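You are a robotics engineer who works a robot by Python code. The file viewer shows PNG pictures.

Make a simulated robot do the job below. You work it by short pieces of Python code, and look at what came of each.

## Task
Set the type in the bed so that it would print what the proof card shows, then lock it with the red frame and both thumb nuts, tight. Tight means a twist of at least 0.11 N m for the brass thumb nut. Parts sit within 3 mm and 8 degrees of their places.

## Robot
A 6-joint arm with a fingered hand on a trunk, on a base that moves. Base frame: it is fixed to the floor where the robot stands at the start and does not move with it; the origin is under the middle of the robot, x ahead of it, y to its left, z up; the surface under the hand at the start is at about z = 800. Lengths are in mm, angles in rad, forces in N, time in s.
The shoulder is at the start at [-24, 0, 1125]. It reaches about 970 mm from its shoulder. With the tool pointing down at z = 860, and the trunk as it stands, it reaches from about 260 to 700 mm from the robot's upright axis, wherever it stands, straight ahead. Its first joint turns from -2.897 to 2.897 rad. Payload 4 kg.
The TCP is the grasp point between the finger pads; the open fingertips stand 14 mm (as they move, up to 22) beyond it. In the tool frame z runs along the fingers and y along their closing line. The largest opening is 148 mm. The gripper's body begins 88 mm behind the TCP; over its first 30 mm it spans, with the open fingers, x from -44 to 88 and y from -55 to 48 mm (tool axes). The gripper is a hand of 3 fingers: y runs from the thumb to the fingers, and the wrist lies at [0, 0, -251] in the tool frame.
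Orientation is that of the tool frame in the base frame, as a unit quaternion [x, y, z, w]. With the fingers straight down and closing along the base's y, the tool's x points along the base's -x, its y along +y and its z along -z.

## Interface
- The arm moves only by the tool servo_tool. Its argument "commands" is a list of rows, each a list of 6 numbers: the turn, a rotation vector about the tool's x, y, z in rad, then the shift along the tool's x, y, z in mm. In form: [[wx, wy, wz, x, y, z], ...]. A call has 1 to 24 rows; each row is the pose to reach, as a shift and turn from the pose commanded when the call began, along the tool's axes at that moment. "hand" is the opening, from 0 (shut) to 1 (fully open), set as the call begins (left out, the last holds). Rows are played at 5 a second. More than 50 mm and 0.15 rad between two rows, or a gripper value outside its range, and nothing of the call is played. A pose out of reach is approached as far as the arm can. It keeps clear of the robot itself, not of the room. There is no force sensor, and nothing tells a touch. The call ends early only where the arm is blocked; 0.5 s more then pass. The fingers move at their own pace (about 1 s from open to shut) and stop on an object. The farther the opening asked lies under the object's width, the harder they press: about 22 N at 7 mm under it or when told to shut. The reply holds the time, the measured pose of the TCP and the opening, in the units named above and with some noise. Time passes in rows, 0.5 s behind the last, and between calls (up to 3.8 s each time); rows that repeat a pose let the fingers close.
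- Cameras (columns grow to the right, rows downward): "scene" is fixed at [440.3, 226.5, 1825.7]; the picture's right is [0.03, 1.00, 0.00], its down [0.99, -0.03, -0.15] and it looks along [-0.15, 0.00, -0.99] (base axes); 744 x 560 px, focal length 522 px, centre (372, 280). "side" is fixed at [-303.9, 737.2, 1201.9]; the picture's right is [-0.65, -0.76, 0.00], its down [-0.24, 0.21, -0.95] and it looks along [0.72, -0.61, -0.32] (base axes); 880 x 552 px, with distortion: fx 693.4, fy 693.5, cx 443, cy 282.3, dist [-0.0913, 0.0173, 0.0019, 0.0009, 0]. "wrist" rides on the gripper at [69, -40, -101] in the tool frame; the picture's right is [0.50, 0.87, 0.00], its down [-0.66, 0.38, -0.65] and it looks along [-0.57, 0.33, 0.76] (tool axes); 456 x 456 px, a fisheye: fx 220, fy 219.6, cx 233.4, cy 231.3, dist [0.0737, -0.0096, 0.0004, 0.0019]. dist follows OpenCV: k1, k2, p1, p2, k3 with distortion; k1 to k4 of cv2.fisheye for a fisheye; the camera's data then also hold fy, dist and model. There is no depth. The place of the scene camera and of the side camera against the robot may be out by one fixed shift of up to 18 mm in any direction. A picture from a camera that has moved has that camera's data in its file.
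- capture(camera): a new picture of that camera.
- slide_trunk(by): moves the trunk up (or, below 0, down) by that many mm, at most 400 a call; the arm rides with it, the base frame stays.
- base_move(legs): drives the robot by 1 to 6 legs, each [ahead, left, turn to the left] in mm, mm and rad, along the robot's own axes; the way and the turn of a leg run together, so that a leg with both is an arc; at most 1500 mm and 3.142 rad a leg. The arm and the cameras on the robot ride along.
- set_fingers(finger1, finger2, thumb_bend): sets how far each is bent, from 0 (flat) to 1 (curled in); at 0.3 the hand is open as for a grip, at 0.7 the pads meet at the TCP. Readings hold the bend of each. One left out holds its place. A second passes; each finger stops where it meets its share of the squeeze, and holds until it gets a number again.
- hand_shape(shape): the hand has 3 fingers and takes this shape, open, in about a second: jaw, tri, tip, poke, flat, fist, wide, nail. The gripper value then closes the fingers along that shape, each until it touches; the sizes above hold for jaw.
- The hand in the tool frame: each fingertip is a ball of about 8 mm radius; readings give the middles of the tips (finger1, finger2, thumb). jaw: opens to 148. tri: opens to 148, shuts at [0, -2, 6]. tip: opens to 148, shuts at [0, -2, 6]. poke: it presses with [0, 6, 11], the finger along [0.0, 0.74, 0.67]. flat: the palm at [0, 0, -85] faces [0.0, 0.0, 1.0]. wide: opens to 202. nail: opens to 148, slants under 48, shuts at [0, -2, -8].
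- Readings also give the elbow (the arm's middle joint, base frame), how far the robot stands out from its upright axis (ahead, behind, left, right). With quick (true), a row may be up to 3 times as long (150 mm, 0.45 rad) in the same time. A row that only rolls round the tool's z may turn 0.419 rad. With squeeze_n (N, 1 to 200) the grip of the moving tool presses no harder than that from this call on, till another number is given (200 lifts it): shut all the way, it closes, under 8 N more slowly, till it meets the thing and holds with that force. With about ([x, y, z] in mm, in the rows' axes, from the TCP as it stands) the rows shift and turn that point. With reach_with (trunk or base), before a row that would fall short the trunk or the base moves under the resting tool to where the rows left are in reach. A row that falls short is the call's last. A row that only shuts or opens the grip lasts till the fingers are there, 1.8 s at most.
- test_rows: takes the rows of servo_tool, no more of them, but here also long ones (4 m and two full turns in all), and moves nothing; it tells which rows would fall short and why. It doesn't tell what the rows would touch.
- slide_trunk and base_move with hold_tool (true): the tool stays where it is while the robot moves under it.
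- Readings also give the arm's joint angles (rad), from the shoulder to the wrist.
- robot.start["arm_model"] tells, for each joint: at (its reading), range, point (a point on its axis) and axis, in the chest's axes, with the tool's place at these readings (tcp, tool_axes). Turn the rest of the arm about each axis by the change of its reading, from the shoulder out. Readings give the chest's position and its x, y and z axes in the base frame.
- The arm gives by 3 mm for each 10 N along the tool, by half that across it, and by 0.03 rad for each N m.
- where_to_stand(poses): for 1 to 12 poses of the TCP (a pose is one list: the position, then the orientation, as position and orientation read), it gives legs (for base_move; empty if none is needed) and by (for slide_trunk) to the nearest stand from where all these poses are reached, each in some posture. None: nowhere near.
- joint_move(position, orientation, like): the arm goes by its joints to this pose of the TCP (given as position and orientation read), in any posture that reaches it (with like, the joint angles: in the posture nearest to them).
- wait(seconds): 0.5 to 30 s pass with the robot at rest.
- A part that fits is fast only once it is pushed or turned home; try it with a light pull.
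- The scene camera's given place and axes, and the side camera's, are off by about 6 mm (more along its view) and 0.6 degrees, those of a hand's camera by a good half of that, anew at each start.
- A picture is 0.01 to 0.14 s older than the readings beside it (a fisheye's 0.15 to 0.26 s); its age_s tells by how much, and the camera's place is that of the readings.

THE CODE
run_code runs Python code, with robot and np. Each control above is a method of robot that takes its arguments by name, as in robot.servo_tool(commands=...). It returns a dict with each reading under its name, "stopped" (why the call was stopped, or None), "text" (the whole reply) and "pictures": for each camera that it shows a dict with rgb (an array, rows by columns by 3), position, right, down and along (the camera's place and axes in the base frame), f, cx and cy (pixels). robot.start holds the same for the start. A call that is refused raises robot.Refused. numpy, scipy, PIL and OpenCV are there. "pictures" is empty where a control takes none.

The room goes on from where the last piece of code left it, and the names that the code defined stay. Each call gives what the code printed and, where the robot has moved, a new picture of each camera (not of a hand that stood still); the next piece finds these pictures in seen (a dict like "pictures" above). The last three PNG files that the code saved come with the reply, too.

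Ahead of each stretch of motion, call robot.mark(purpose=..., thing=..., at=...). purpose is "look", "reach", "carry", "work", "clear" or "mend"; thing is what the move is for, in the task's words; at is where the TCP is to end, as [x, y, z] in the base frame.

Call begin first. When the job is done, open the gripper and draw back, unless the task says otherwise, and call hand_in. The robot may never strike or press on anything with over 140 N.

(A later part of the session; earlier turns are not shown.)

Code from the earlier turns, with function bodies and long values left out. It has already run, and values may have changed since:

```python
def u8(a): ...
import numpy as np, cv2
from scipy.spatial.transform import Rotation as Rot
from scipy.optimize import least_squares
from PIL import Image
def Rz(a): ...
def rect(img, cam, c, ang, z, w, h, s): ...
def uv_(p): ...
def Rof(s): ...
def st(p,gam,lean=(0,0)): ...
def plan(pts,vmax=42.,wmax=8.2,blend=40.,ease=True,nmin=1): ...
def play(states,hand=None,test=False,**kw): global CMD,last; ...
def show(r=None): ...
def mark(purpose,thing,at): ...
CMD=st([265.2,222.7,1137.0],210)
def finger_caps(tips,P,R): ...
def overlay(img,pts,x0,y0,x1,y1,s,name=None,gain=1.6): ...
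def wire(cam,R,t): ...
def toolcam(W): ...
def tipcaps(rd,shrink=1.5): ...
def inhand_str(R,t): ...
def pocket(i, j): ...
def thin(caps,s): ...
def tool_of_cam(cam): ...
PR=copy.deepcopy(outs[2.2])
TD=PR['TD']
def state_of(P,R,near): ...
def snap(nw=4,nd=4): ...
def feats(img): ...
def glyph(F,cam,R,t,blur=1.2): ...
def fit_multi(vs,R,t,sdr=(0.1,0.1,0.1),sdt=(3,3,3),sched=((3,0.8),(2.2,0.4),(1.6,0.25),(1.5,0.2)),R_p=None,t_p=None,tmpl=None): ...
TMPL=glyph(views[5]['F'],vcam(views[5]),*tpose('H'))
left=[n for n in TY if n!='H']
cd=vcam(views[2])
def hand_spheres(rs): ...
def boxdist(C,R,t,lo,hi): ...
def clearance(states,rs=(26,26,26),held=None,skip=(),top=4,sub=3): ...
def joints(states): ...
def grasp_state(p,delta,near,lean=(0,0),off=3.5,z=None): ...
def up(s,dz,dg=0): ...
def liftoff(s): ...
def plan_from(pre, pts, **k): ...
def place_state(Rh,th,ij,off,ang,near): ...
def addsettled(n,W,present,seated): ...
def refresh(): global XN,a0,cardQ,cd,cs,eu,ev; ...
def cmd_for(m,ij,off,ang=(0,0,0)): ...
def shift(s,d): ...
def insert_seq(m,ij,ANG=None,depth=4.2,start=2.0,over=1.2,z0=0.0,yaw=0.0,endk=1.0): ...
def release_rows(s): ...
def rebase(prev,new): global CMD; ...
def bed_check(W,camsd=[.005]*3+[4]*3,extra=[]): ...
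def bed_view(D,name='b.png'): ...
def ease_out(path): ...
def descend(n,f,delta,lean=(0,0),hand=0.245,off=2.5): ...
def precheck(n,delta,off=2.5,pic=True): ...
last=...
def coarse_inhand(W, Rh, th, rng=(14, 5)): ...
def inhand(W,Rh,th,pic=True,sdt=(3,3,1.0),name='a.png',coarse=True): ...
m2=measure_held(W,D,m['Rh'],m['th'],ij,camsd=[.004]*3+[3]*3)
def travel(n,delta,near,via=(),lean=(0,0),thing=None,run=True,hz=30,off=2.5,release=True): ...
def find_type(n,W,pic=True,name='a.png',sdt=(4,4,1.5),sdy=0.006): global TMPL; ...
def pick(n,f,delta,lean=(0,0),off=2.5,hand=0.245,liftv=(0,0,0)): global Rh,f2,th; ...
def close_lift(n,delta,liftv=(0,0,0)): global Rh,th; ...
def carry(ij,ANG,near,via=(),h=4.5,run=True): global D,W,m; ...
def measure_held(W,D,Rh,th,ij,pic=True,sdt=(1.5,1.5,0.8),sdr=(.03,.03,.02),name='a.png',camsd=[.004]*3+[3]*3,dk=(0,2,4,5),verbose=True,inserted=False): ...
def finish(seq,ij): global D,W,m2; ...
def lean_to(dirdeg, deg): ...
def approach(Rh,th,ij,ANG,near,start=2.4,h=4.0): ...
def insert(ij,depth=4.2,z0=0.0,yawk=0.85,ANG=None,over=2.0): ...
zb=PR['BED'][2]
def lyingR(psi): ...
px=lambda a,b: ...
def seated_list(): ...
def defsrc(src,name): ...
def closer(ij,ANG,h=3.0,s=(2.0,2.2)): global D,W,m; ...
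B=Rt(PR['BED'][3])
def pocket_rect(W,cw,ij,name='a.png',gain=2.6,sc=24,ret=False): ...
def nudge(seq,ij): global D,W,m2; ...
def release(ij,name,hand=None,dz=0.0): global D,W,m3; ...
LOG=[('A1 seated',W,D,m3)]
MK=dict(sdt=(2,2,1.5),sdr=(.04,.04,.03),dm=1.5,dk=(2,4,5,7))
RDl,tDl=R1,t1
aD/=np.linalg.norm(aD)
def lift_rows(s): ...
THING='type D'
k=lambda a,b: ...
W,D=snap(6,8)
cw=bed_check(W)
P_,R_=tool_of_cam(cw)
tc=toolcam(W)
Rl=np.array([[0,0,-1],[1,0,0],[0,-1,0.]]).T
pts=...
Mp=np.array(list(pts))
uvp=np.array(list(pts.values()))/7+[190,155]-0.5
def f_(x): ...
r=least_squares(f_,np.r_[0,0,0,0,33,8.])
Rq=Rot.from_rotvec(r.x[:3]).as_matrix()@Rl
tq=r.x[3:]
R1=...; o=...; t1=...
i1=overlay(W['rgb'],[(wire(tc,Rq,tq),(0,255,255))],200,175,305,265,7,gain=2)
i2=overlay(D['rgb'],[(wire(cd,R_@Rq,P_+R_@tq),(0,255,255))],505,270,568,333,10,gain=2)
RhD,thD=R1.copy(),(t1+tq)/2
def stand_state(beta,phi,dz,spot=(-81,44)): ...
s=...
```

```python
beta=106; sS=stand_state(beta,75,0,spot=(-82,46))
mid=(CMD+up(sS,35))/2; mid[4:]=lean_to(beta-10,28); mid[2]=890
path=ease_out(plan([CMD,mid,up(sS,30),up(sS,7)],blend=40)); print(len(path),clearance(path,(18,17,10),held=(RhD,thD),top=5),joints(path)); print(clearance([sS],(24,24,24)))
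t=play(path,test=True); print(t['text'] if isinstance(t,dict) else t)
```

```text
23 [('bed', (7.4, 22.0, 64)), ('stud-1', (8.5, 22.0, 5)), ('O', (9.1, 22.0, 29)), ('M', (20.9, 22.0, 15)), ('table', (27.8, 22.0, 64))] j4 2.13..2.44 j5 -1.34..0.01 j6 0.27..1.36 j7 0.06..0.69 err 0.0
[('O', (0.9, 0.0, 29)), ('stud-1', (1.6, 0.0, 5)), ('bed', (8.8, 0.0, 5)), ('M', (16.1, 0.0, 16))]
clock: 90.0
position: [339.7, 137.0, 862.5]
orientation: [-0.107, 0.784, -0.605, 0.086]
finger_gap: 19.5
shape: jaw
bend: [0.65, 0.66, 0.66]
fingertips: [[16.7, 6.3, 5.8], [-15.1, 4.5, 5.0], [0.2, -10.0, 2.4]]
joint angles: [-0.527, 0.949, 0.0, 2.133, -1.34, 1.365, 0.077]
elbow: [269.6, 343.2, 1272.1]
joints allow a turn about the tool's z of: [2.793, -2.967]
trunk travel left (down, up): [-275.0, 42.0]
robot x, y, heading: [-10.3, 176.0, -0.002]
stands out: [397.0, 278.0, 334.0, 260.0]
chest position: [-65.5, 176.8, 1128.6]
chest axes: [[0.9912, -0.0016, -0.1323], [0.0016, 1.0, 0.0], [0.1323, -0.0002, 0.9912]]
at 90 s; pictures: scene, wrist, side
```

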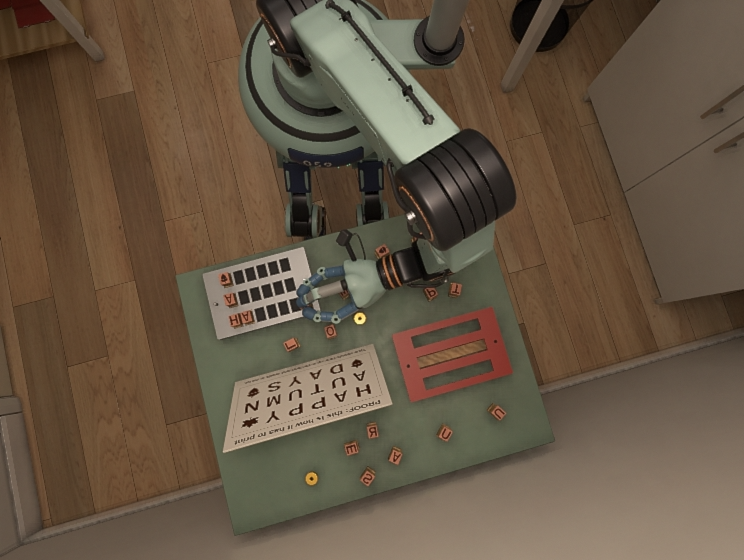

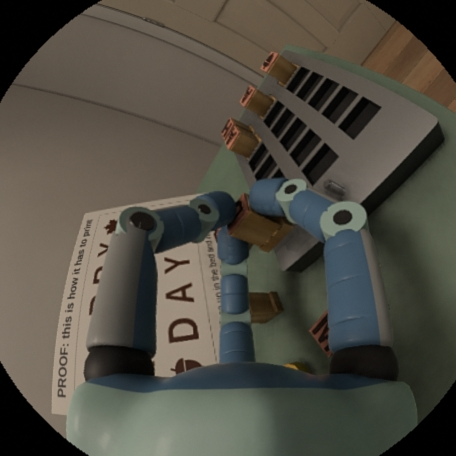

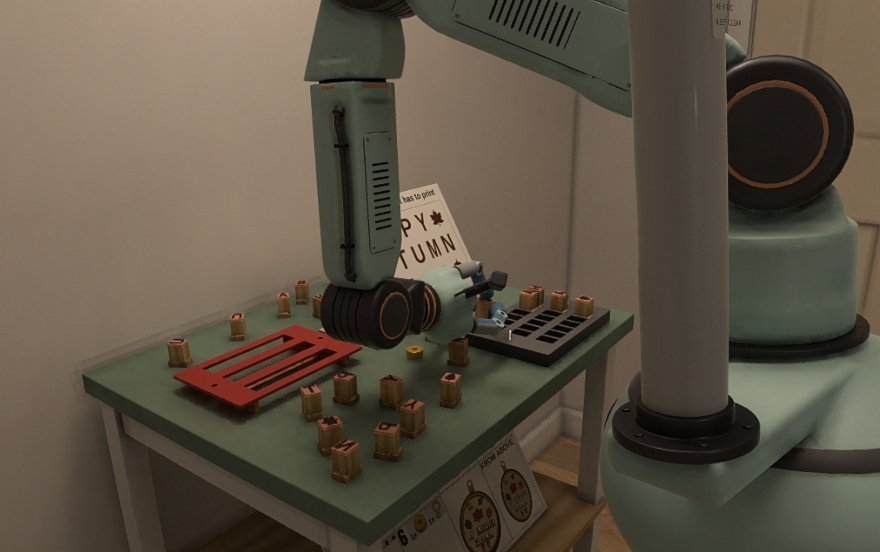

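```python
show(); W,D=snap(6,8); tc=toolcam(W)
R1,t1,o,s=fit_multi([dict(F=feats(W['rgb']),cam=tc,caps=tipcaps(W['rd'],1.5),g='w',kinds=[2,4,5])],RhD,thD,sdr=(.05,.05,.05),sdt=(1,1,1))
print(np.degrees(Rot.from_matrix(R1@Rl.T).as_rotvec()),t1,o[0]['rep'])
cw=bed_check(W); P_,R_=tool_of_cam(cw); Rw,tw=R_@R1,P_+R_@t1
print('base in bed',(tw-PR['BED'][:3])@B,'axis',Rw[:,2]@B, 'low',min((tw+Rw@np.array([x,y,0]))[2] for x in(-9,9) for y in(-13,13))-zb)
i1=overlay(W['rgb'],[(wire(tc,R1,t1),(0,255,255))],200,175,305,265,7,gain=2.5); c=cd.proj(tw+[0,0,12]).astype(int); i2=overlay(D['rgb'],[(wire(cd,Rw,tw),(0,255,255))],c[0]-35,c[1]-30,c[0]+35,c[1]+33,10,gain=2); Image.fromarray(np.hstack([i1,i2])).save('a.png')
```

```text
t 90.0 cmd [340.39 138.85 862.99 226.   -72.09 -20.67] meas-cmd [-0.69 -1.85 -0.49 -0.46 -0.39  0.08] gap 19.5 tips [[16.7, 6.3, 5.8], [-15.1, 4.5, 5.0], [0.2, -10.0, 2.4]] q [-0.527, 0.949, 0.0, 2.133, -1.34, 1.365, 0.077] chest [-65.5, 176.8, 1128.6]
[ 1.23  0.44 -0.05] [-0.35 31.94  8.04] {2: (32, 0.0, 0.12), 4: (15, 0.04, 0.23), 5: (5, 0.03, 0.03)}
bed n 449 0.07 vis-FK [ 0.22 -0.1   1.69] [ 0.34 -0.15  0.22] vis-cmd [ 0.44 -1.33  2.12 -0.26  0.21 -0.35]
base in bed [-80.76  46.56  11.25] axis [0.24 0.   0.97] low 9.00055368876292
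at 90 s; pictures: a.png
```

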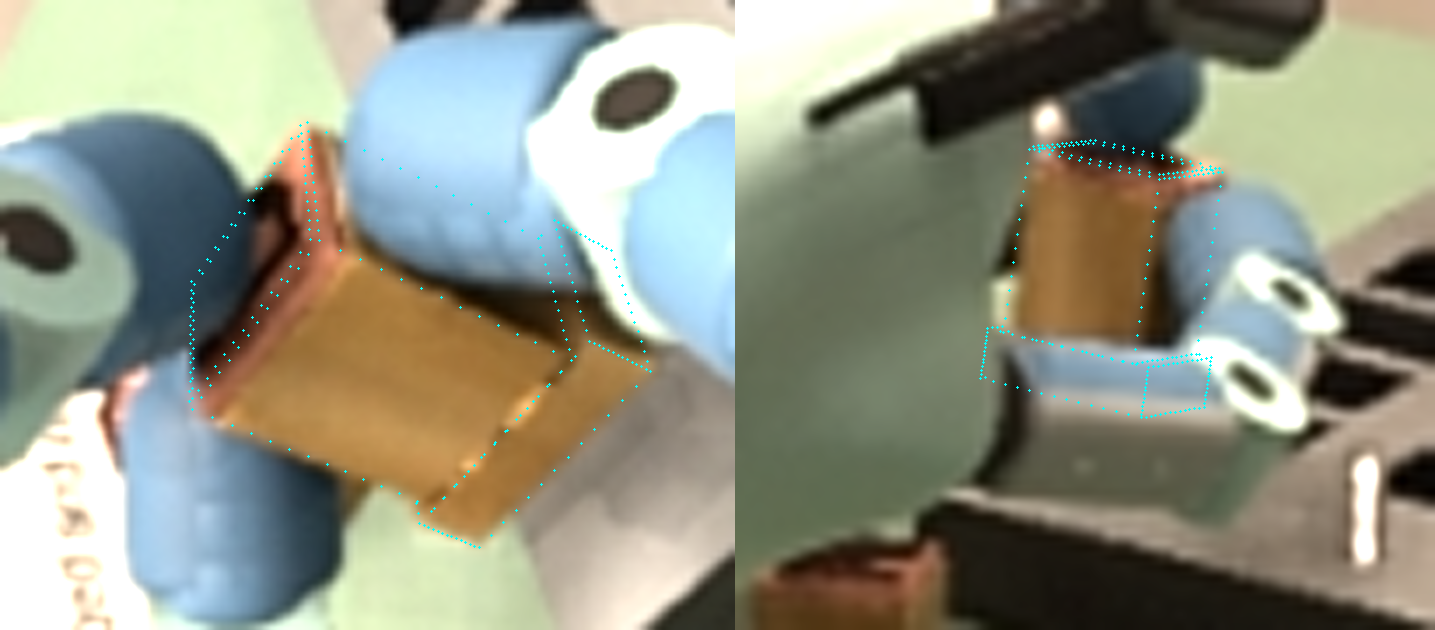

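```python
RhD,thD=R1,t1; c=CMD.copy(); sh=lambda u,v,z:c+np.r_[B@np.array([u,v,z]),0,0,0]
play([sh(-0.3,-0.4,-5),sh(-0.6,-0.7,-8.8),sh(-2.0,-0.7,-10.0),sh(-3.5,-0.7,-10.2),sh(-3.5,-0.7,-10.2)]); show()
def seeD(Rg_,tg,sdr=(.15,.15,.05)):
    global W,D,cw,P_,R_
    W,D=snap(6,8); cw=bed_check(W); P_,R_=tool_of_cam(cw)
    Rw,tw,o,s=fit_multi([dict(F=feats(W['rgb']),cam=cw,caps=thin(finger_caps(W['rd']['fingertips'],P_,R_)[:6],1.5),g='w',kinds=[2,4,5])],Rg_(R_),tg(P_,R_),sdr=sdr,sdt=(3,3,2),sched=((5,1.5),(3,0.8),(2.2,0.4),(1.6,0.25),(1.5,0.2)))
    print('base in bed',(tw-PR['BED'][:3])@B,'axis',Rw[:,2]@B,o[0]['rep'])
    i1=overlay(W['rgb'],[(wire(cw,Rw,tw),(0,255,255))],195,170,300,260,7,gain=2.2); c=cd.proj(tw+[0,0,12]).astype(int); i2=overlay(D['rgb'],[(wire(cd,Rw,tw),(0,255,255))],c[0]-35,c[1]-30,c[0]+35,c[1]+33,10,gain=2); Image.fromarray(np.hstack([i1,i2])).save('a.png'); return Rw,tw
Rw,tw=seeD(lambda R:R@RhD,lambda P,R:P+R@thD)
```

```text
t 91.1 cmd [338.86 142.08 852.79 226.   -72.09 -20.67] meas-cmd [-0.46 -1.58  1.81 -0.33 -0.18 -0.09] gap 19.4 tips [[16.7, 6.3, 5.8], [-15.1, 4.5, 5.0], [0.2, -10.0, 2.4]] q [-0.536, 0.977, 0.0, 2.114, -1.335, 1.363, 0.087] chest [-65.6, 176.9, 1128.6]
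bed n 457 0.07 vis-FK [ 0.23 -1.96  0.94] [ 0.09 -0.11  0.08] vis-cmd [ 0.59 -1.72  1.72 -0.34 -0.03 -0.26]
base in bed [-83.6   46.     0.72] axis [0.25 0.01 0.97] {2: (32, 0.0, 0.1), 4: (15, 0.01, 0.06), 5: (5, 0.03, 0.83)}
at 91 s; pictures: scene, wrist, side, a.png
```

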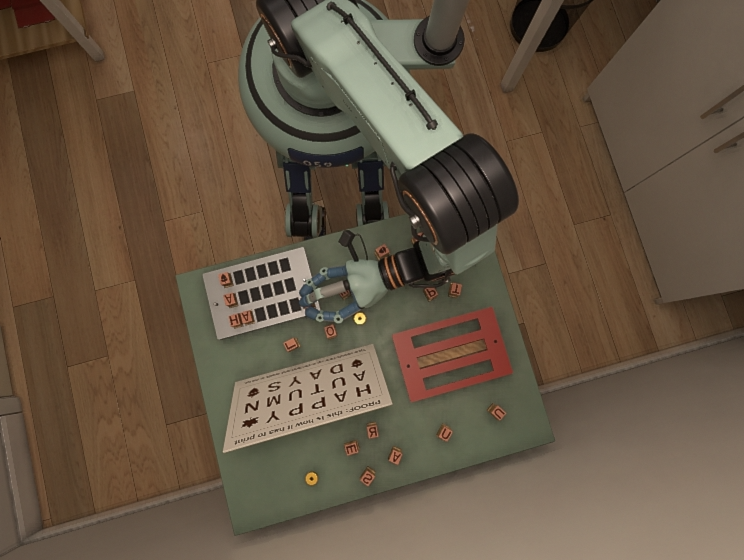

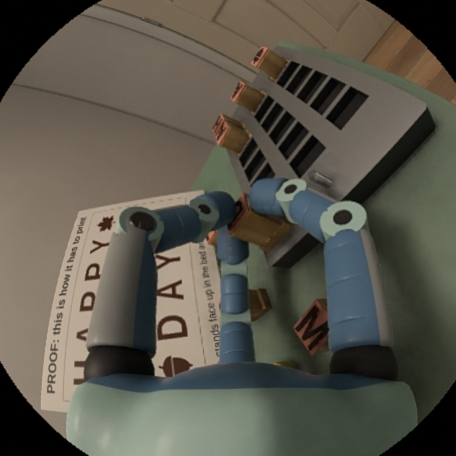

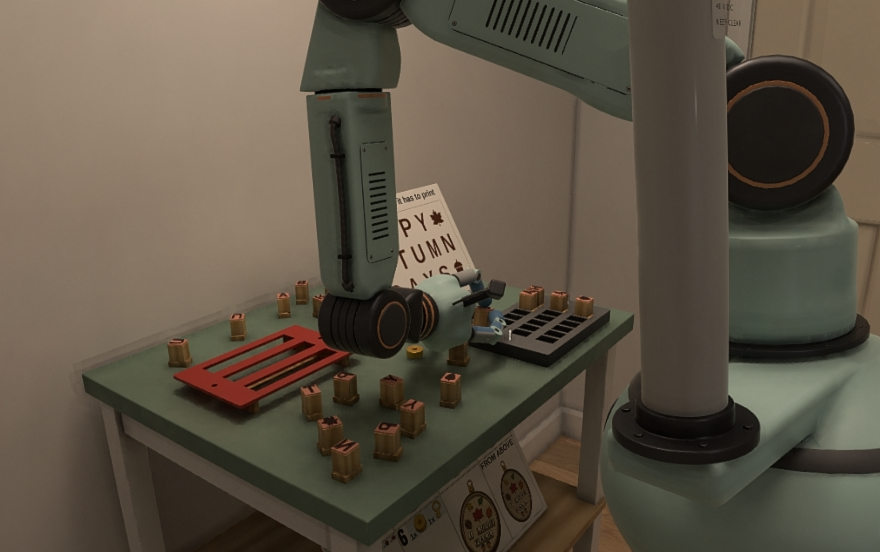

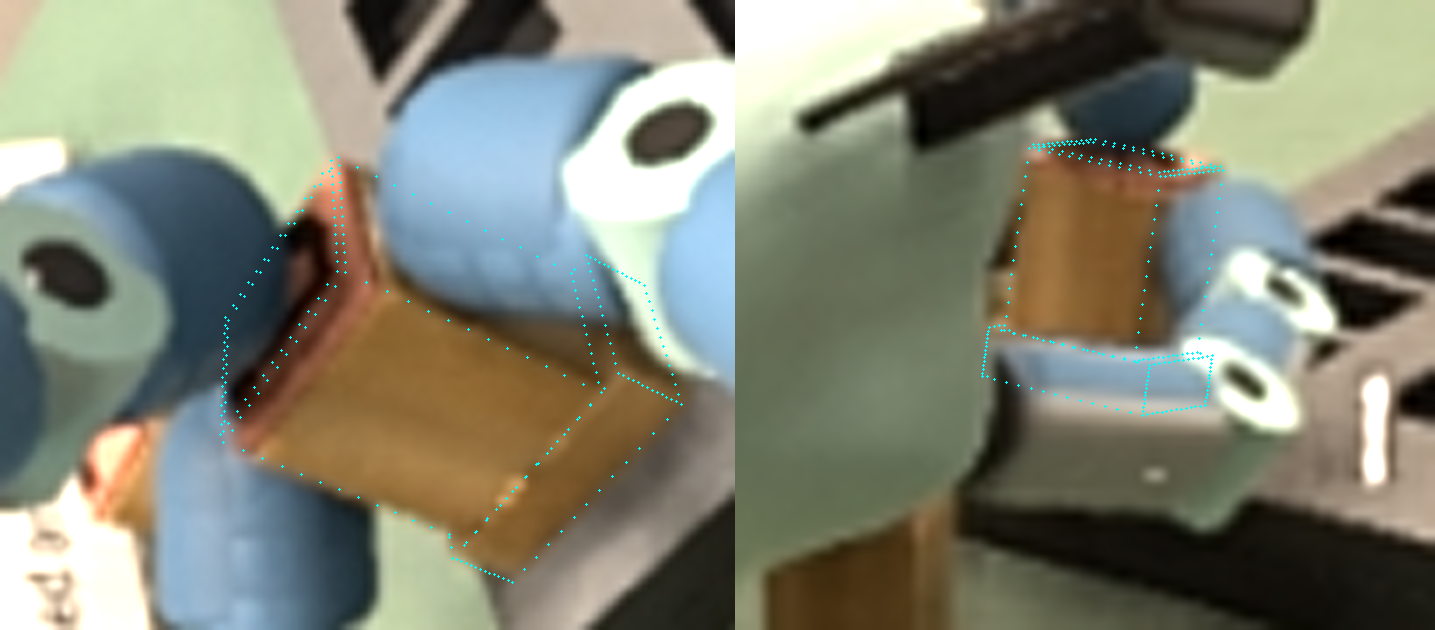

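```python
c=CMD.copy(); play([sh(-0.5,0,0.3),sh(-2,0,3)],hand=0.225); show()
Ru=Rz(np.radians(beta)); tu=np.r_[(tw+B@np.array([-0.3,0,0]))[:2],zb]
Rw,tw=seeD(lambda R:Ru,lambda P,R:tu,sdr=(.02,.02,.05))
```

```text
t 92.6 cmd [338.37 144.02 855.79 226.   -72.09 -20.67] meas-cmd [ 0.23 -0.02  1.21 -0.33 -0.18 -0.09] gap 33.7 tips [[21.8, 12.2, 6.5], [-22.3, 11.7, 5.7], [0.5, -23.9, 5.5]] q [-0.541, 0.967, 0.0, 2.119, -1.328, 1.365, 0.082] chest [-65.6, 176.8, 1128.6]
bed n 472 0.07 vis-FK [ 1.3  -0.48  1.06] [ 0.06 -0.13  0.25] vis-cmd [ 0.45 -0.61  1.71 -0.28  0.03 -0.3 ]
base in bed [-82.84  46.24  -1.23] axis [ 0.01 -0.01  1.  ] {2: (32, 0.03, 0.07), 4: (36, 0.03, 0.12), 5: (5, -0.05, 0.17)}
at 93 s; pictures: scene, wrist, side, a.png
```

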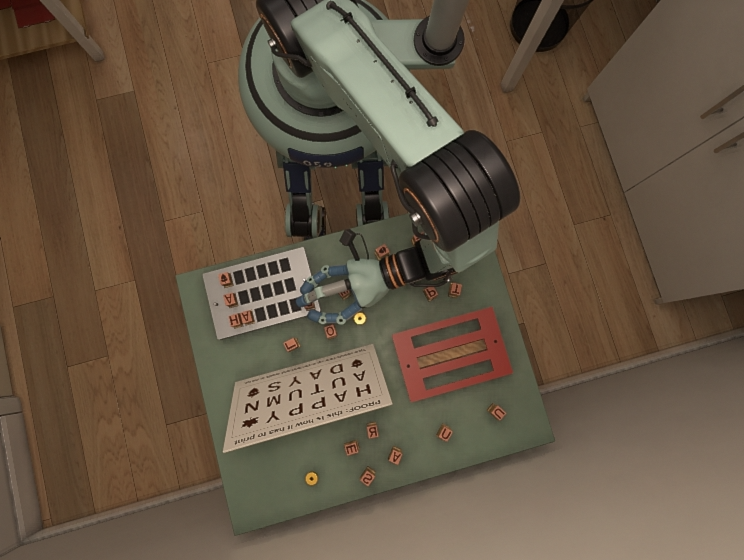

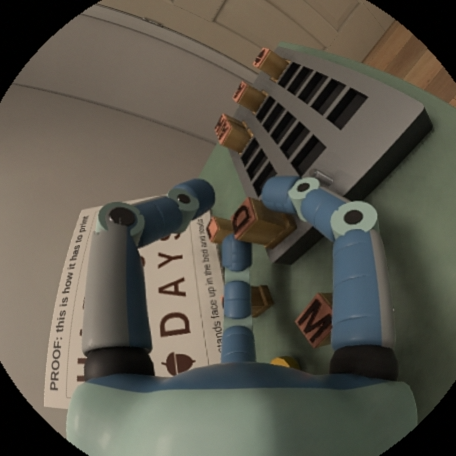

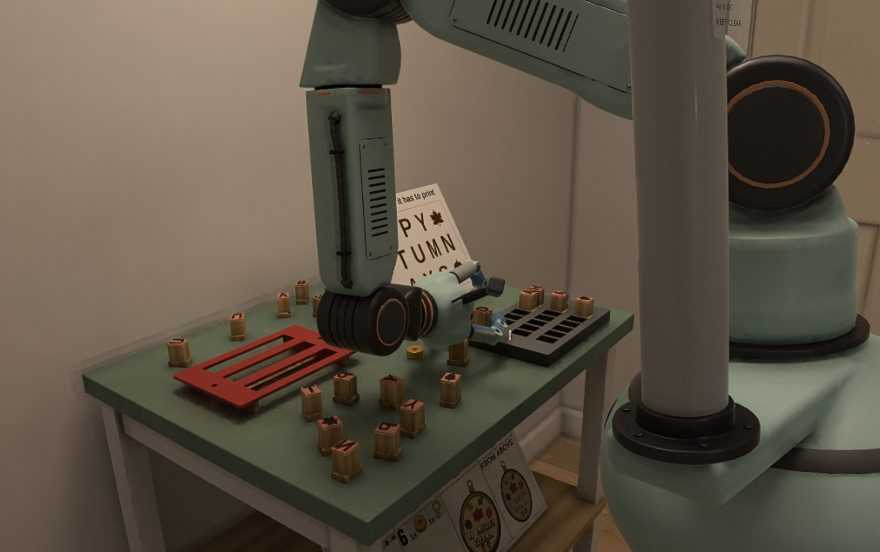

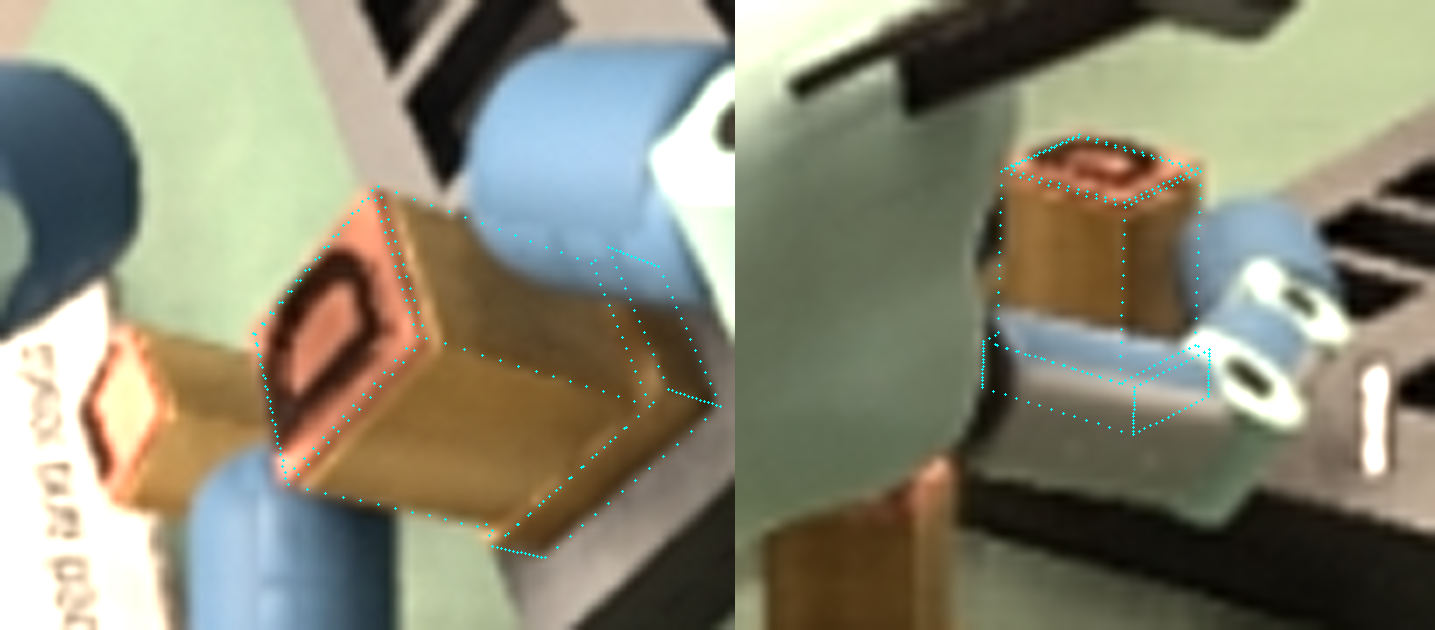

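```python
ray=(tw-cw.t)/(tw-cw.t)[2]; tu=tw+ray*(zb-tw[2])*0.8; tu[2]=zb; hD=np.degrees(np.arctan2(Rw[1,1],Rw[0,1]))%360; print((tu-PR['BED'][:3])@B,hD)
PR['t_D']=np.array([tu[0],tu[1],hD]); gs=grasp_state(PR['t_D'],30,226,z=zb,off=2.5)-[0,0,1.0,0,0,0]
pl=np.array([0,13,6.]); p0=CMD[:3]+Rof(CMD)@pl; p1=gs[:3]+Rof(gs)@pl; print((p0-tu)@Ru,(p1-tu)@Ru)
ks=np.array([0.07,0.175,0.28,0.39,0.5,0.61,0.72,0.83,0.93,0.985,0.999,1]); path=[]
for k in ks:
    s=CMD+(gs-CMD)*k; s[:3]=p0+(p1-p0)*min(1,k*1.3)-Rof(s)@pl; path.append(s)
path=np.array(path); S=hand_spheres((26,)*3)
print([round(float((boxdist(S[:,:3]@Rof(s).T+s[:3],Ru,tu,[-9,-10.5,0],[9,10.5,33.3])-S[:,3]).min()),1) for s in path]); print(clearance(np.vstack([CMD,path]),(26,)*3),joints(path))
play(path,hand=0.245); show()
def find_on(n,W,z,name='a.png'):
    global TMPL
    cam=bed_check(W); P,R=tool_of_cam(cam); F=feats(W['rgb']); caps=thin(finger_caps(W['rd']['fingertips'],P,R)[:6],1.5); p=PR['t_'+n]; R0_=Rz(np.radians(p[2]-90)); t0=np.r_[p[:2],z]
    Rw,tw,o,s=fit_multi([dict(F=F,cam=cam,caps=caps,g='w',others=[])],R0_,t0,sdr=(.002,.002,.03),sdt=(3,3,0.15))
    TMPL=glyph(F,cam,Rw,tw); h=np.degrees(np.arctan2(Rw[1,1],Rw[0,1]))%360; print(tw-t0,h,o[0]['rep'])
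    c=cam.proj(tw+[0,0,18]).astype(int); i1=overlay(W['rgb'],[(wire(cam,Rw,tw),(255,255,0)),(o[0]['e'],(0,255,255))],c[0]-45,c[1]-45,c[0]+45,c[1]+45,5,gain=2)
    i2=u8(1.8*rect(W['rgb'],cam,tw,np.radians(h-90),tw[2]+33.3,24,30,15)); Image.fromarray(np.hstack([i1,i2])).save(name)
    return dict(p=np.array([tw[0],tw[1],h]),z=tw[2],P=P,R=R,Rw=Rw,tw=tw,W=W)
W,D=snap(6,0); f2=find_on('D',W,zb); Rh,th=f2['R'].T@f2['Rw'],f2['R'].T@(f2['tw']-f2['P'])
d=grasp_state(f2['p'],30,CMD[3],CMD[4:],z=f2['z'],off=2.5)-state_of(f2['P'],f2['R'],CMD[3]); print(inhand_str(Rh,th),'| miss',d[:4])
```

```text
[-83.68  45.55   0.  ] 190.83809514829684
[ 0.98  0.33 20.74] [10.46 -0.94 27.2 ]
[3.8, 4.0, 3.9, 3.7, 3.5, 3.3, 3.3, 3.4, 3.5, 3.5, 3.5, 3.5]
[('O', (1.8, 0.0, 28)), ('stud-1', (3.9, 0.0, 4)), ('bed', (8.1, 0.0, 5)), ('M', (15.9, 0.0, 15))] j4 2.16..2.33 j5 -1.39..0.04 j6 0.29..1.27 j7 -1.90..0.06 err 0.0
t 95.2 cmd [340.1  138.38 854.14 220.84   0.     0.  ] meas-cmd [ 0.1  -1.88 -0.84 -0.06 -0.1  -0.12] gap 36.5 tips [[22.4, 13.5, 4.9], [-22.8, 12.8, 5.9], [0.2, -25.7, 6.0]] q [0.103, 0.436, 0.0, 2.255, 0.042, 0.318, -1.902] chest [-65.6, 176.8, 1128.6]
bed n 476 0.09 vis-FK [ 1.71  0.01 -0.12] [-0.52 -0.35  0.04] vis-cmd [ 1.4  -1.27 -0.   -0.1  -0.48 -0.46]
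[-0.55 -0.27  0.13] 190.2551693556595 {0: (34, 0.17, 0.27), 1: (42, -0.49, 0.49), 2: (52, -0.09, 0.14), 4: (31, -0.16, 0.18), 5: (7, -0.08, 0.1)}
grip pt [1.76 3.95 5.52] foot [ 1.95  4.17 33.02] tilt(x,y) [-0.4  -0.46] yaw 0.48 | miss [-1.98  0.99  1.13 -0.49]
at 95 s; pictures: scene, wrist, side, a.png
```

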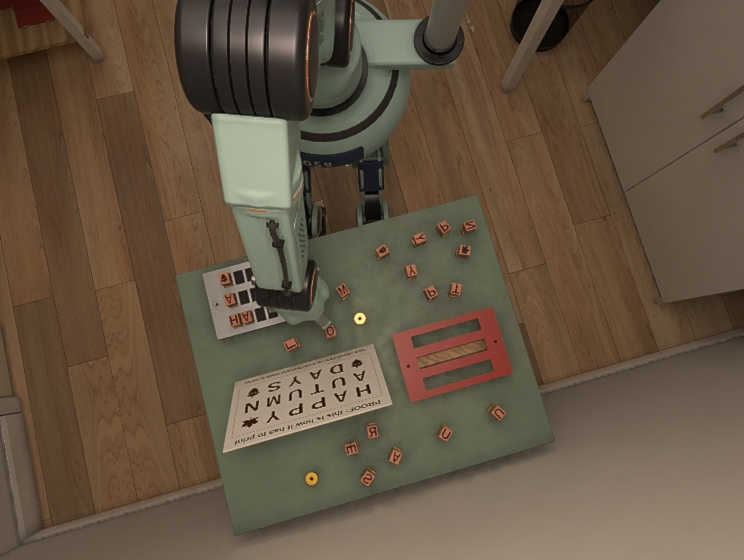

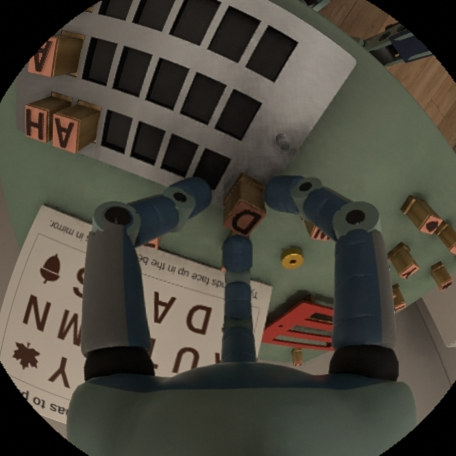

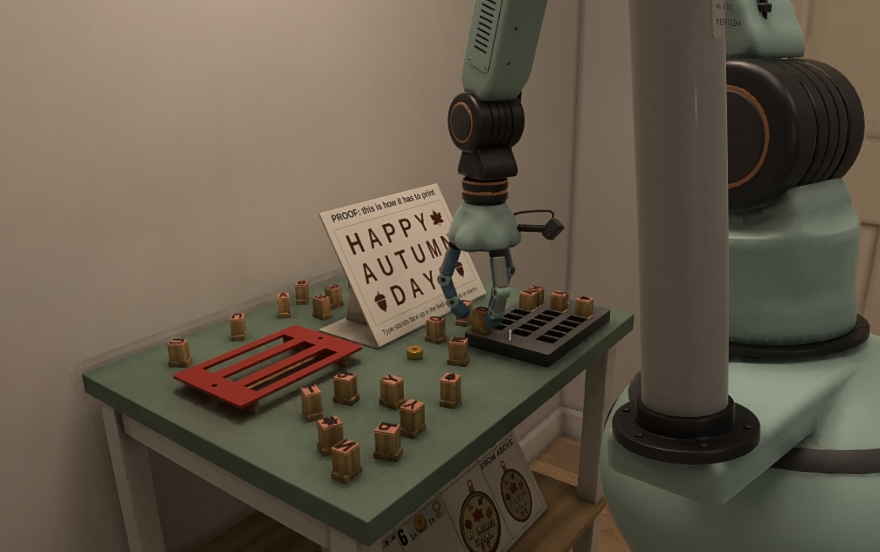

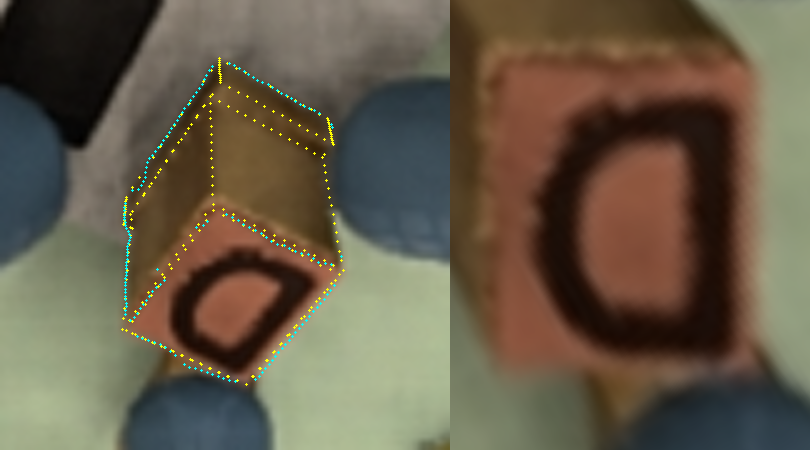

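```python
dd=np.r_[d[:2]*1.0,0.9,0,0,0]; play([CMD+dd]); th=f2['R'].T@(f2['tw']-f2['P']-dd[:3])
left.append('D'); close_lift('D',30)
```

```text
t 97.7 cmd [338.12 139.37 895.14 220.84   0.     0.  ] meas-cmd [-1.62 -1.07  0.96 -0.06 -0.1  -0.12] gap 22.6 tips [[16.2, 8.6, 4.8], [-15.3, 7.4, 4.3], [0.2, -16.2, 3.9]] q [0.105, 0.319, 0.0, 2.265, 0.031, 0.422, -1.895] chest [-65.6, 176.8, 1128.6]
offset 2.6 hand 0.06
coarse 0.95 (6, 0, array([-2.5, -0.5,  0. ]))
in hand grip pt [ 0.22 -0.57  4.3 ] foot [ 0.44 -1.25 31.79] tilt(x,y) [-0.47  1.43] yaw -1.04 {0: (27, -0.22, 0.37), 1: (40, -0.4, 0.4), 2: (43, 0.0, 0.09), 'g': 0.2} [0.24, 0.24, 0.24]
at 98 s; pictures: scene, wrist, side, b.png
```

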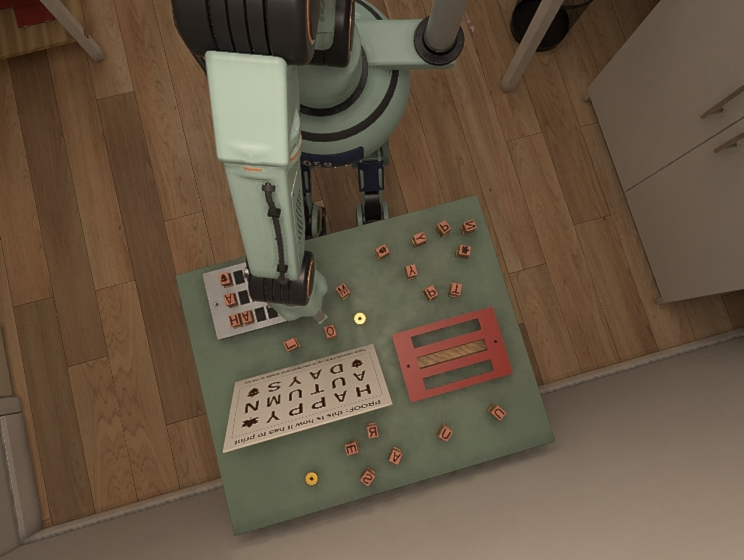

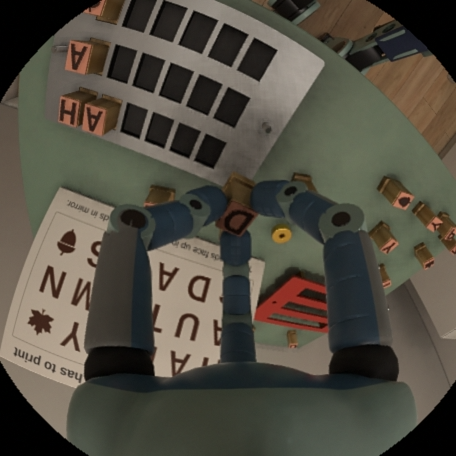

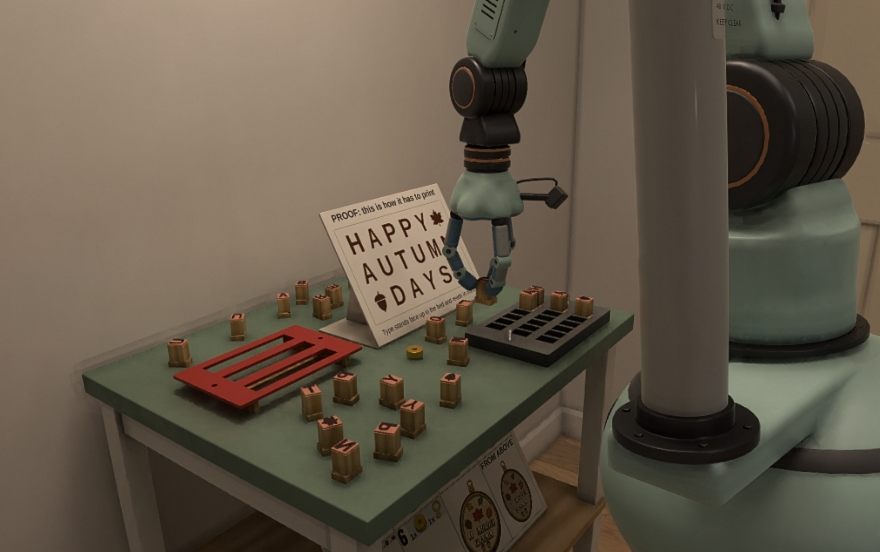

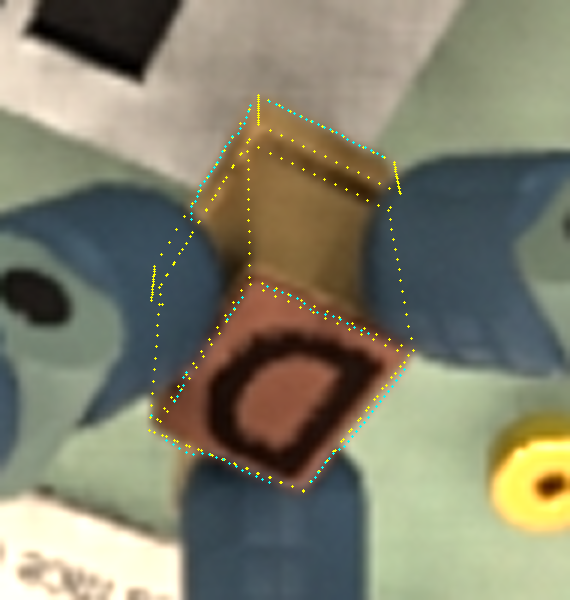

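```python
def rs_now(): return tuple(float(np.hypot(*t[:2])) for t in last['fingertips'])
for A in ([-4.5,-6,0],[-3.5,-6,0],[4,-6,0],[0,-3,0]):
    d_=np.array([np.sign(A[1]),-np.sign(A[0]),0])
    ss=[place_state(Rh,th,(2,1),o,A,44) for o in (-1.8*d_+[0,0,1.2],0.6*d_+[0,0,-0.8],[0,0,-3.6])]
    print(A,[clearance([s],rs_now(),skip=['bed'],top=2) for s in ss],clearance([ss[-1]],(24,)*3,skip=['bed'],top=2),joints(ss))
```

```text
[-4.5, -6, 0] [[('(2, 0)', (-1.1, 0.0, 0)), ('(1, 0)', (0.6, 0.0, 3))], [('(1, 0)', (-1.7, 0.0, 3)), ('(2, 0)', (0.5, 0.0, 19))], [('(1, 0)', (-3.8, 0.0, 3)), ('(2, 0)', (-0.1, 0.0, 20))]] [('(1, 0)', (-6.2, 0.0, 2)), ('(2, 0)', (1.6, 0.0, 19))] j4 2.31..2.31 j5 -0.40..-0.38 j6 0.28..0.29 j7 1.33..1.36 err 0.0
[-3.5, -6, 0] [[('(2, 0)', (-1.4, 0.0, 0)), ('(1, 0)', (1.3, 0.0, 3))], [('(1, 0)', (-1.1, 0.0, 3)), ('(2, 0)', (0.6, 0.0, 19))], [('(1, 0)', (-3.2, 0.0, 3)), ('(2, 0)', (0.1, 0.0, 19))]] [('(1, 0)', (-5.5, 0.0, 2)), ('(2, 0)', (2.0, 0.0, 19))] j4 2.32..2.32 j5 -0.39..-0.37 j6 0.26..0.27 j7 1.32..1.35 err 0.0
[4, -6, 0] [[('(2, 0)', (-0.7, 0.0, 0)), ('(1, 0)', (4.1, 0.0, 2))], [('(2, 0)', (-0.6, 0.0, 0)), ('(1, 0)', (4.5, 0.0, 3))], [('(2, 0)', (-0.9, 0.0, 0)), ('(1, 0)', (2.0, 0.0, 3))]] [('(1, 0)', (-0.2, 0.0, 2)), ('(2, 0)', (0.6, 0.0, 0))] j4 2.41..2.42 j5 -0.08..-0.06 j6 0.07..0.09 j7 0.96..0.98 err 0.0
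[0, -3, 0] [[('(2, 0)', (-1.9, 0.0, 0)), ('(1, 0)', (2.2, 0.0, 3))], [('(2, 0)', (-0.6, 0.0, 0)), ('(1, 0)', (0.6, 0.0, 3))], [('(1, 0)', (-1.5, 0.0, 3)), ('(2, 0)', (-1.0, 0.0, 0))]] [('(1, 0)', (-3.6, 0.0, 2)), ('(2, 0)', (2.0, 0.0, 0))] j4 2.34..2.34 j5 -0.04..-0.04 j6 0.21..0.23 j7 0.94..0.95 err 0.0
at 98 s; pictures: none, as the robot has not moved
```

```python
ij=(2,1); ANG=[4,-6.5,0]
top,tail=approach(Rh,th,ij,ANG,44,start=2.4,h=4.5)
P=plan([CMD,up(top,6,10),tail[0]],blend=20,wmax=8.4); path=np.vstack([P[:-1],tail]); print(len(path)); print(np.round(path[-7:],1))
print(clearance(path,rs_now(),held=(Rh,th),skip=['bed'],top=4),joints(path))
```

```text
26
[[291.1  14.1 894.2  61.   -6.5  -5. ]
 [289.1   8.9 889.6  52.8  -6.7  -5.2]
 [288.2   7.2 877.4  46.2  -6.8  -5.3]
 [288.1   7.2 868.   42.9  -6.8  -5.3]
 [286.2   7.3 860.   42.9  -6.8  -5.3]
 [285.    7.3 857.2  42.9  -6.8  -5.3]
 [284.9   7.3 857.   42.9  -6.8  -5.3]]
[('(2, 0)', (0.4, 25.0, 19)), ('(1, 0)', (6.3, 25.0, 2)), ('table', (23.3, 25.0, 64)), ('stud-1', (35.1, 3.0, 79))] j4 2.27..2.41 j5 -0.15..0.03 j6 0.09..0.42 j7 -1.82..1.06 err 0.0
at 98 s; pictures: none, as the robot has not moved
```

```python
mark('mend',THING,up(tail[-1],-9)); play(path); show()
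W,D=snap(6,10); m=measure_held(W,D,Rh,th,ij,**MK); LOG.append((ij,W,D,m))
```

```text
t 103.8 cmd [284.93   7.32 857.01  42.94  -6.83  -5.32] meas-cmd [-0.13 -1.02  0.19 -0.05 -0.04 -0.3 ] gap 22.4 tips [[15.9, 9.3, 6.0], [-15.3, 7.4, 4.3], [0.2, -16.2, 3.9]] q [0.442, 0.389, 0.0, 2.412, -0.12, 0.082, 1.031] chest [-65.6, 176.9, 1128.6]
bedfit n 507 mad 0.11 sd [0.12 0.19 0.13] vis-cmd [ 0.19 -0.2  -0.08] | rel [3.13 2.9  4.49] ang [ 4.43 -7.03 -0.7 ] sd [0.1  0.16 0.07]
    grip pt [0.39 0.24 4.39] foot [ 0.7  -0.21 31.89] tilt(x,y) [-0.64  0.94] yaw -0.54 [{0: (29, 0.35, 0.36), 1: (17, -0.04, 0.26), 2: (1, 0.86, 0.86), 6: (19, 0.86, 0.86), 7: (22, 0.04, 0.16), 'g': 0.23}, {5: (3, -0.22, 0.22), 7: (17, 0.01, 0.05)}]
at 104 s; pictures: scene, wrist, side, a.png
```

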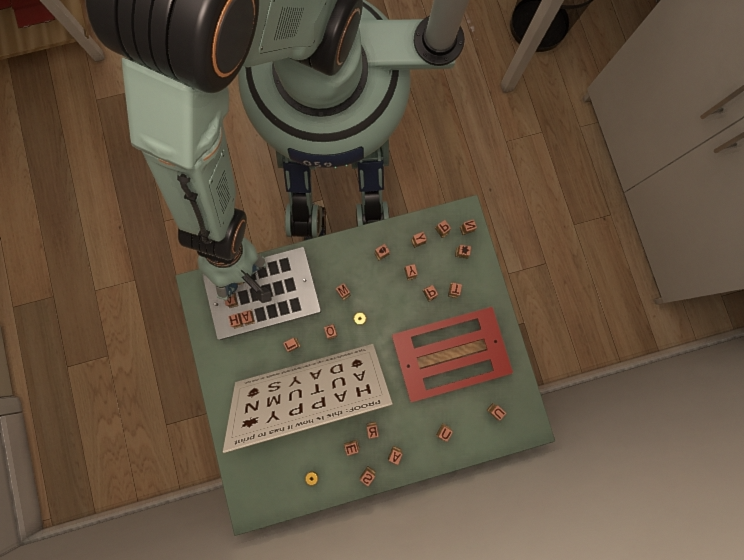

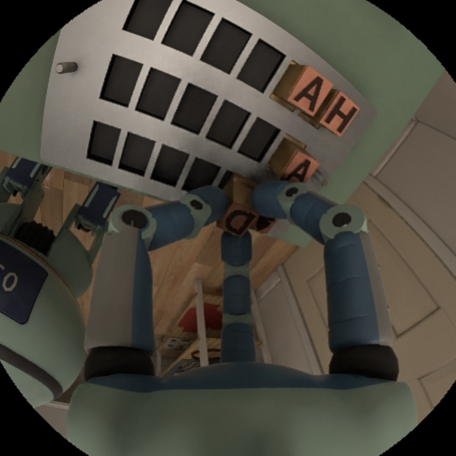

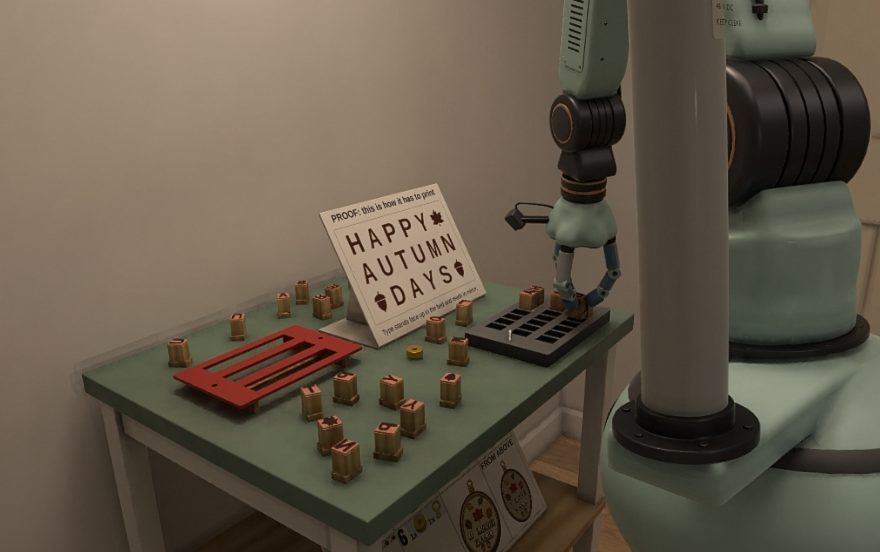

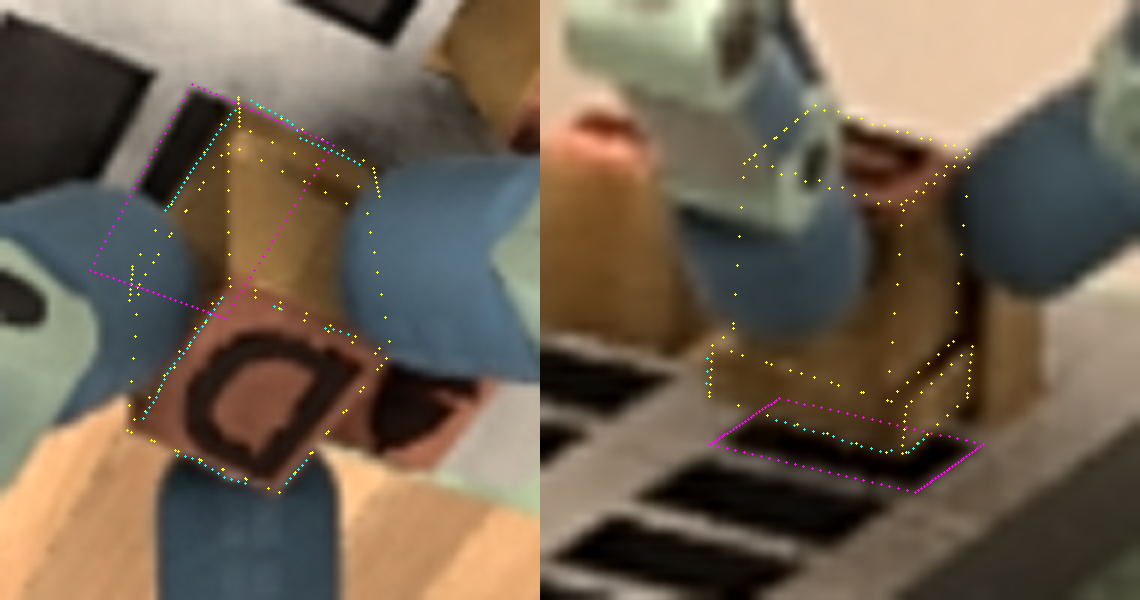

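```python
def insert(ij,depth=4.2,z0=0.0,yawk=0.85,ANG=None,over=1.7,purpose='carry'):
    A=np.r_[m['a'][:2],m['a'][2]*(1-yawk)] if ANG is None else np.array(ANG,float); d=np.array([np.sign(A[1]),-np.sign(A[0]),0]); Z=np.array([0,0,1.])
    s0=-d*np.r_[np.clip(-d[:2]*m['e'][:2],1.4,2.2),0]
    seq=[s0+Z*(1.5+z0),0.6*s0+Z*(0.4+z0),Z*(z0-0.2),0.75*over*d+Z*(z0-0.5),over*d+Z*(z0-1.0),0.8*over*d+Z*(z0-2.1),0.4*over*d-Z*3.4,0.1*over*d-Z*(depth-0.1),0.1*over*d-Z*depth]
    print(joints([cmd_for(m,ij,o,A) for o in seq])); mark(purpose,THING,cmd_for(m,ij,seq[-1],A))
    return finish([(o,A) for o in seq],ij)
def report_in(ij):
    global m2,W,D
    W,D=snap(6,10); m2=measure_held(W,D,m['Rh'],m['th'],ij,inserted=True,name='c.png',dk=(4,5)); pocket_rect(W,m2['cw'],ij,'b.png',sc=16); LOG.append((ij,W,D,m2))
    lagz=(m2['P']-m2['cmd'][:3])[2]-(m['P']-m['cmd'][:3])[2]; rig=(m2['P']+m2['R']@m['th']-pocket(*ij))@B
    print('depth',round(-m2['e'][2],1),'rigid-hand estimate',np.round(rig,1),'arm pushed up by',round(lagz,1),'slip',np.round(m2['th']-m['th'],1)); return rig[2]<-2.8 and m2['e'][2]<-2.6
def finish(seq,ij):
    play([cmd_for(m,ij,o,a) for o,a in seq]); show(); return report_in(ij)
insert(ij,purpose='mend')
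```

```text
j4 2.41..2.43 j5 -0.24..-0.16 j6 0.06..0.08 j7 1.06..1.14 err 0.0
t 106.1 cmd [281.13   9.75 848.31  43.54  -6.81  -5.36] meas-cmd [-0.63 -1.15 -0.61 -0.28  0.07 -0.27] gap 23.2 tips [[16.6, 8.8, 5.1], [-16.3, 9.0, 5.3], [0.2, -16.2, 3.9]] q [0.442, 0.412, 0.0, 2.424, -0.176, 0.047, 1.079] chest [-65.5, 176.8, 1128.6]
bedfit n 478 mad 0.11 sd [0.11 0.18 0.12] vis-cmd [0.25 0.14 0.03] | rel [ 0.32  0.32 -4.09] ang [ 4.92 -8.11  1.19] sd [0.55 0.45 0.38]
    grip pt [0.46 0.55 4.53] foot [ 1.06  0.6  32.03] tilt(x,y) [-1.23 -0.1 ] yaw -1.85 [{0: (32, 0.45, 0.45), 1: (25, -0.1, 0.32), 'g': 0.21}, {4: (3, -0.08, 0.08), 5: (1, 0.22, 0.22)}]
depth 4.1 rigid-hand estimate [-0.5 -0.  -4.1] arm pushed up by 0.1 slip [0.4 0.8 0.1]
at 106 s; pictures: scene, wrist, side, c.png, b.png
```

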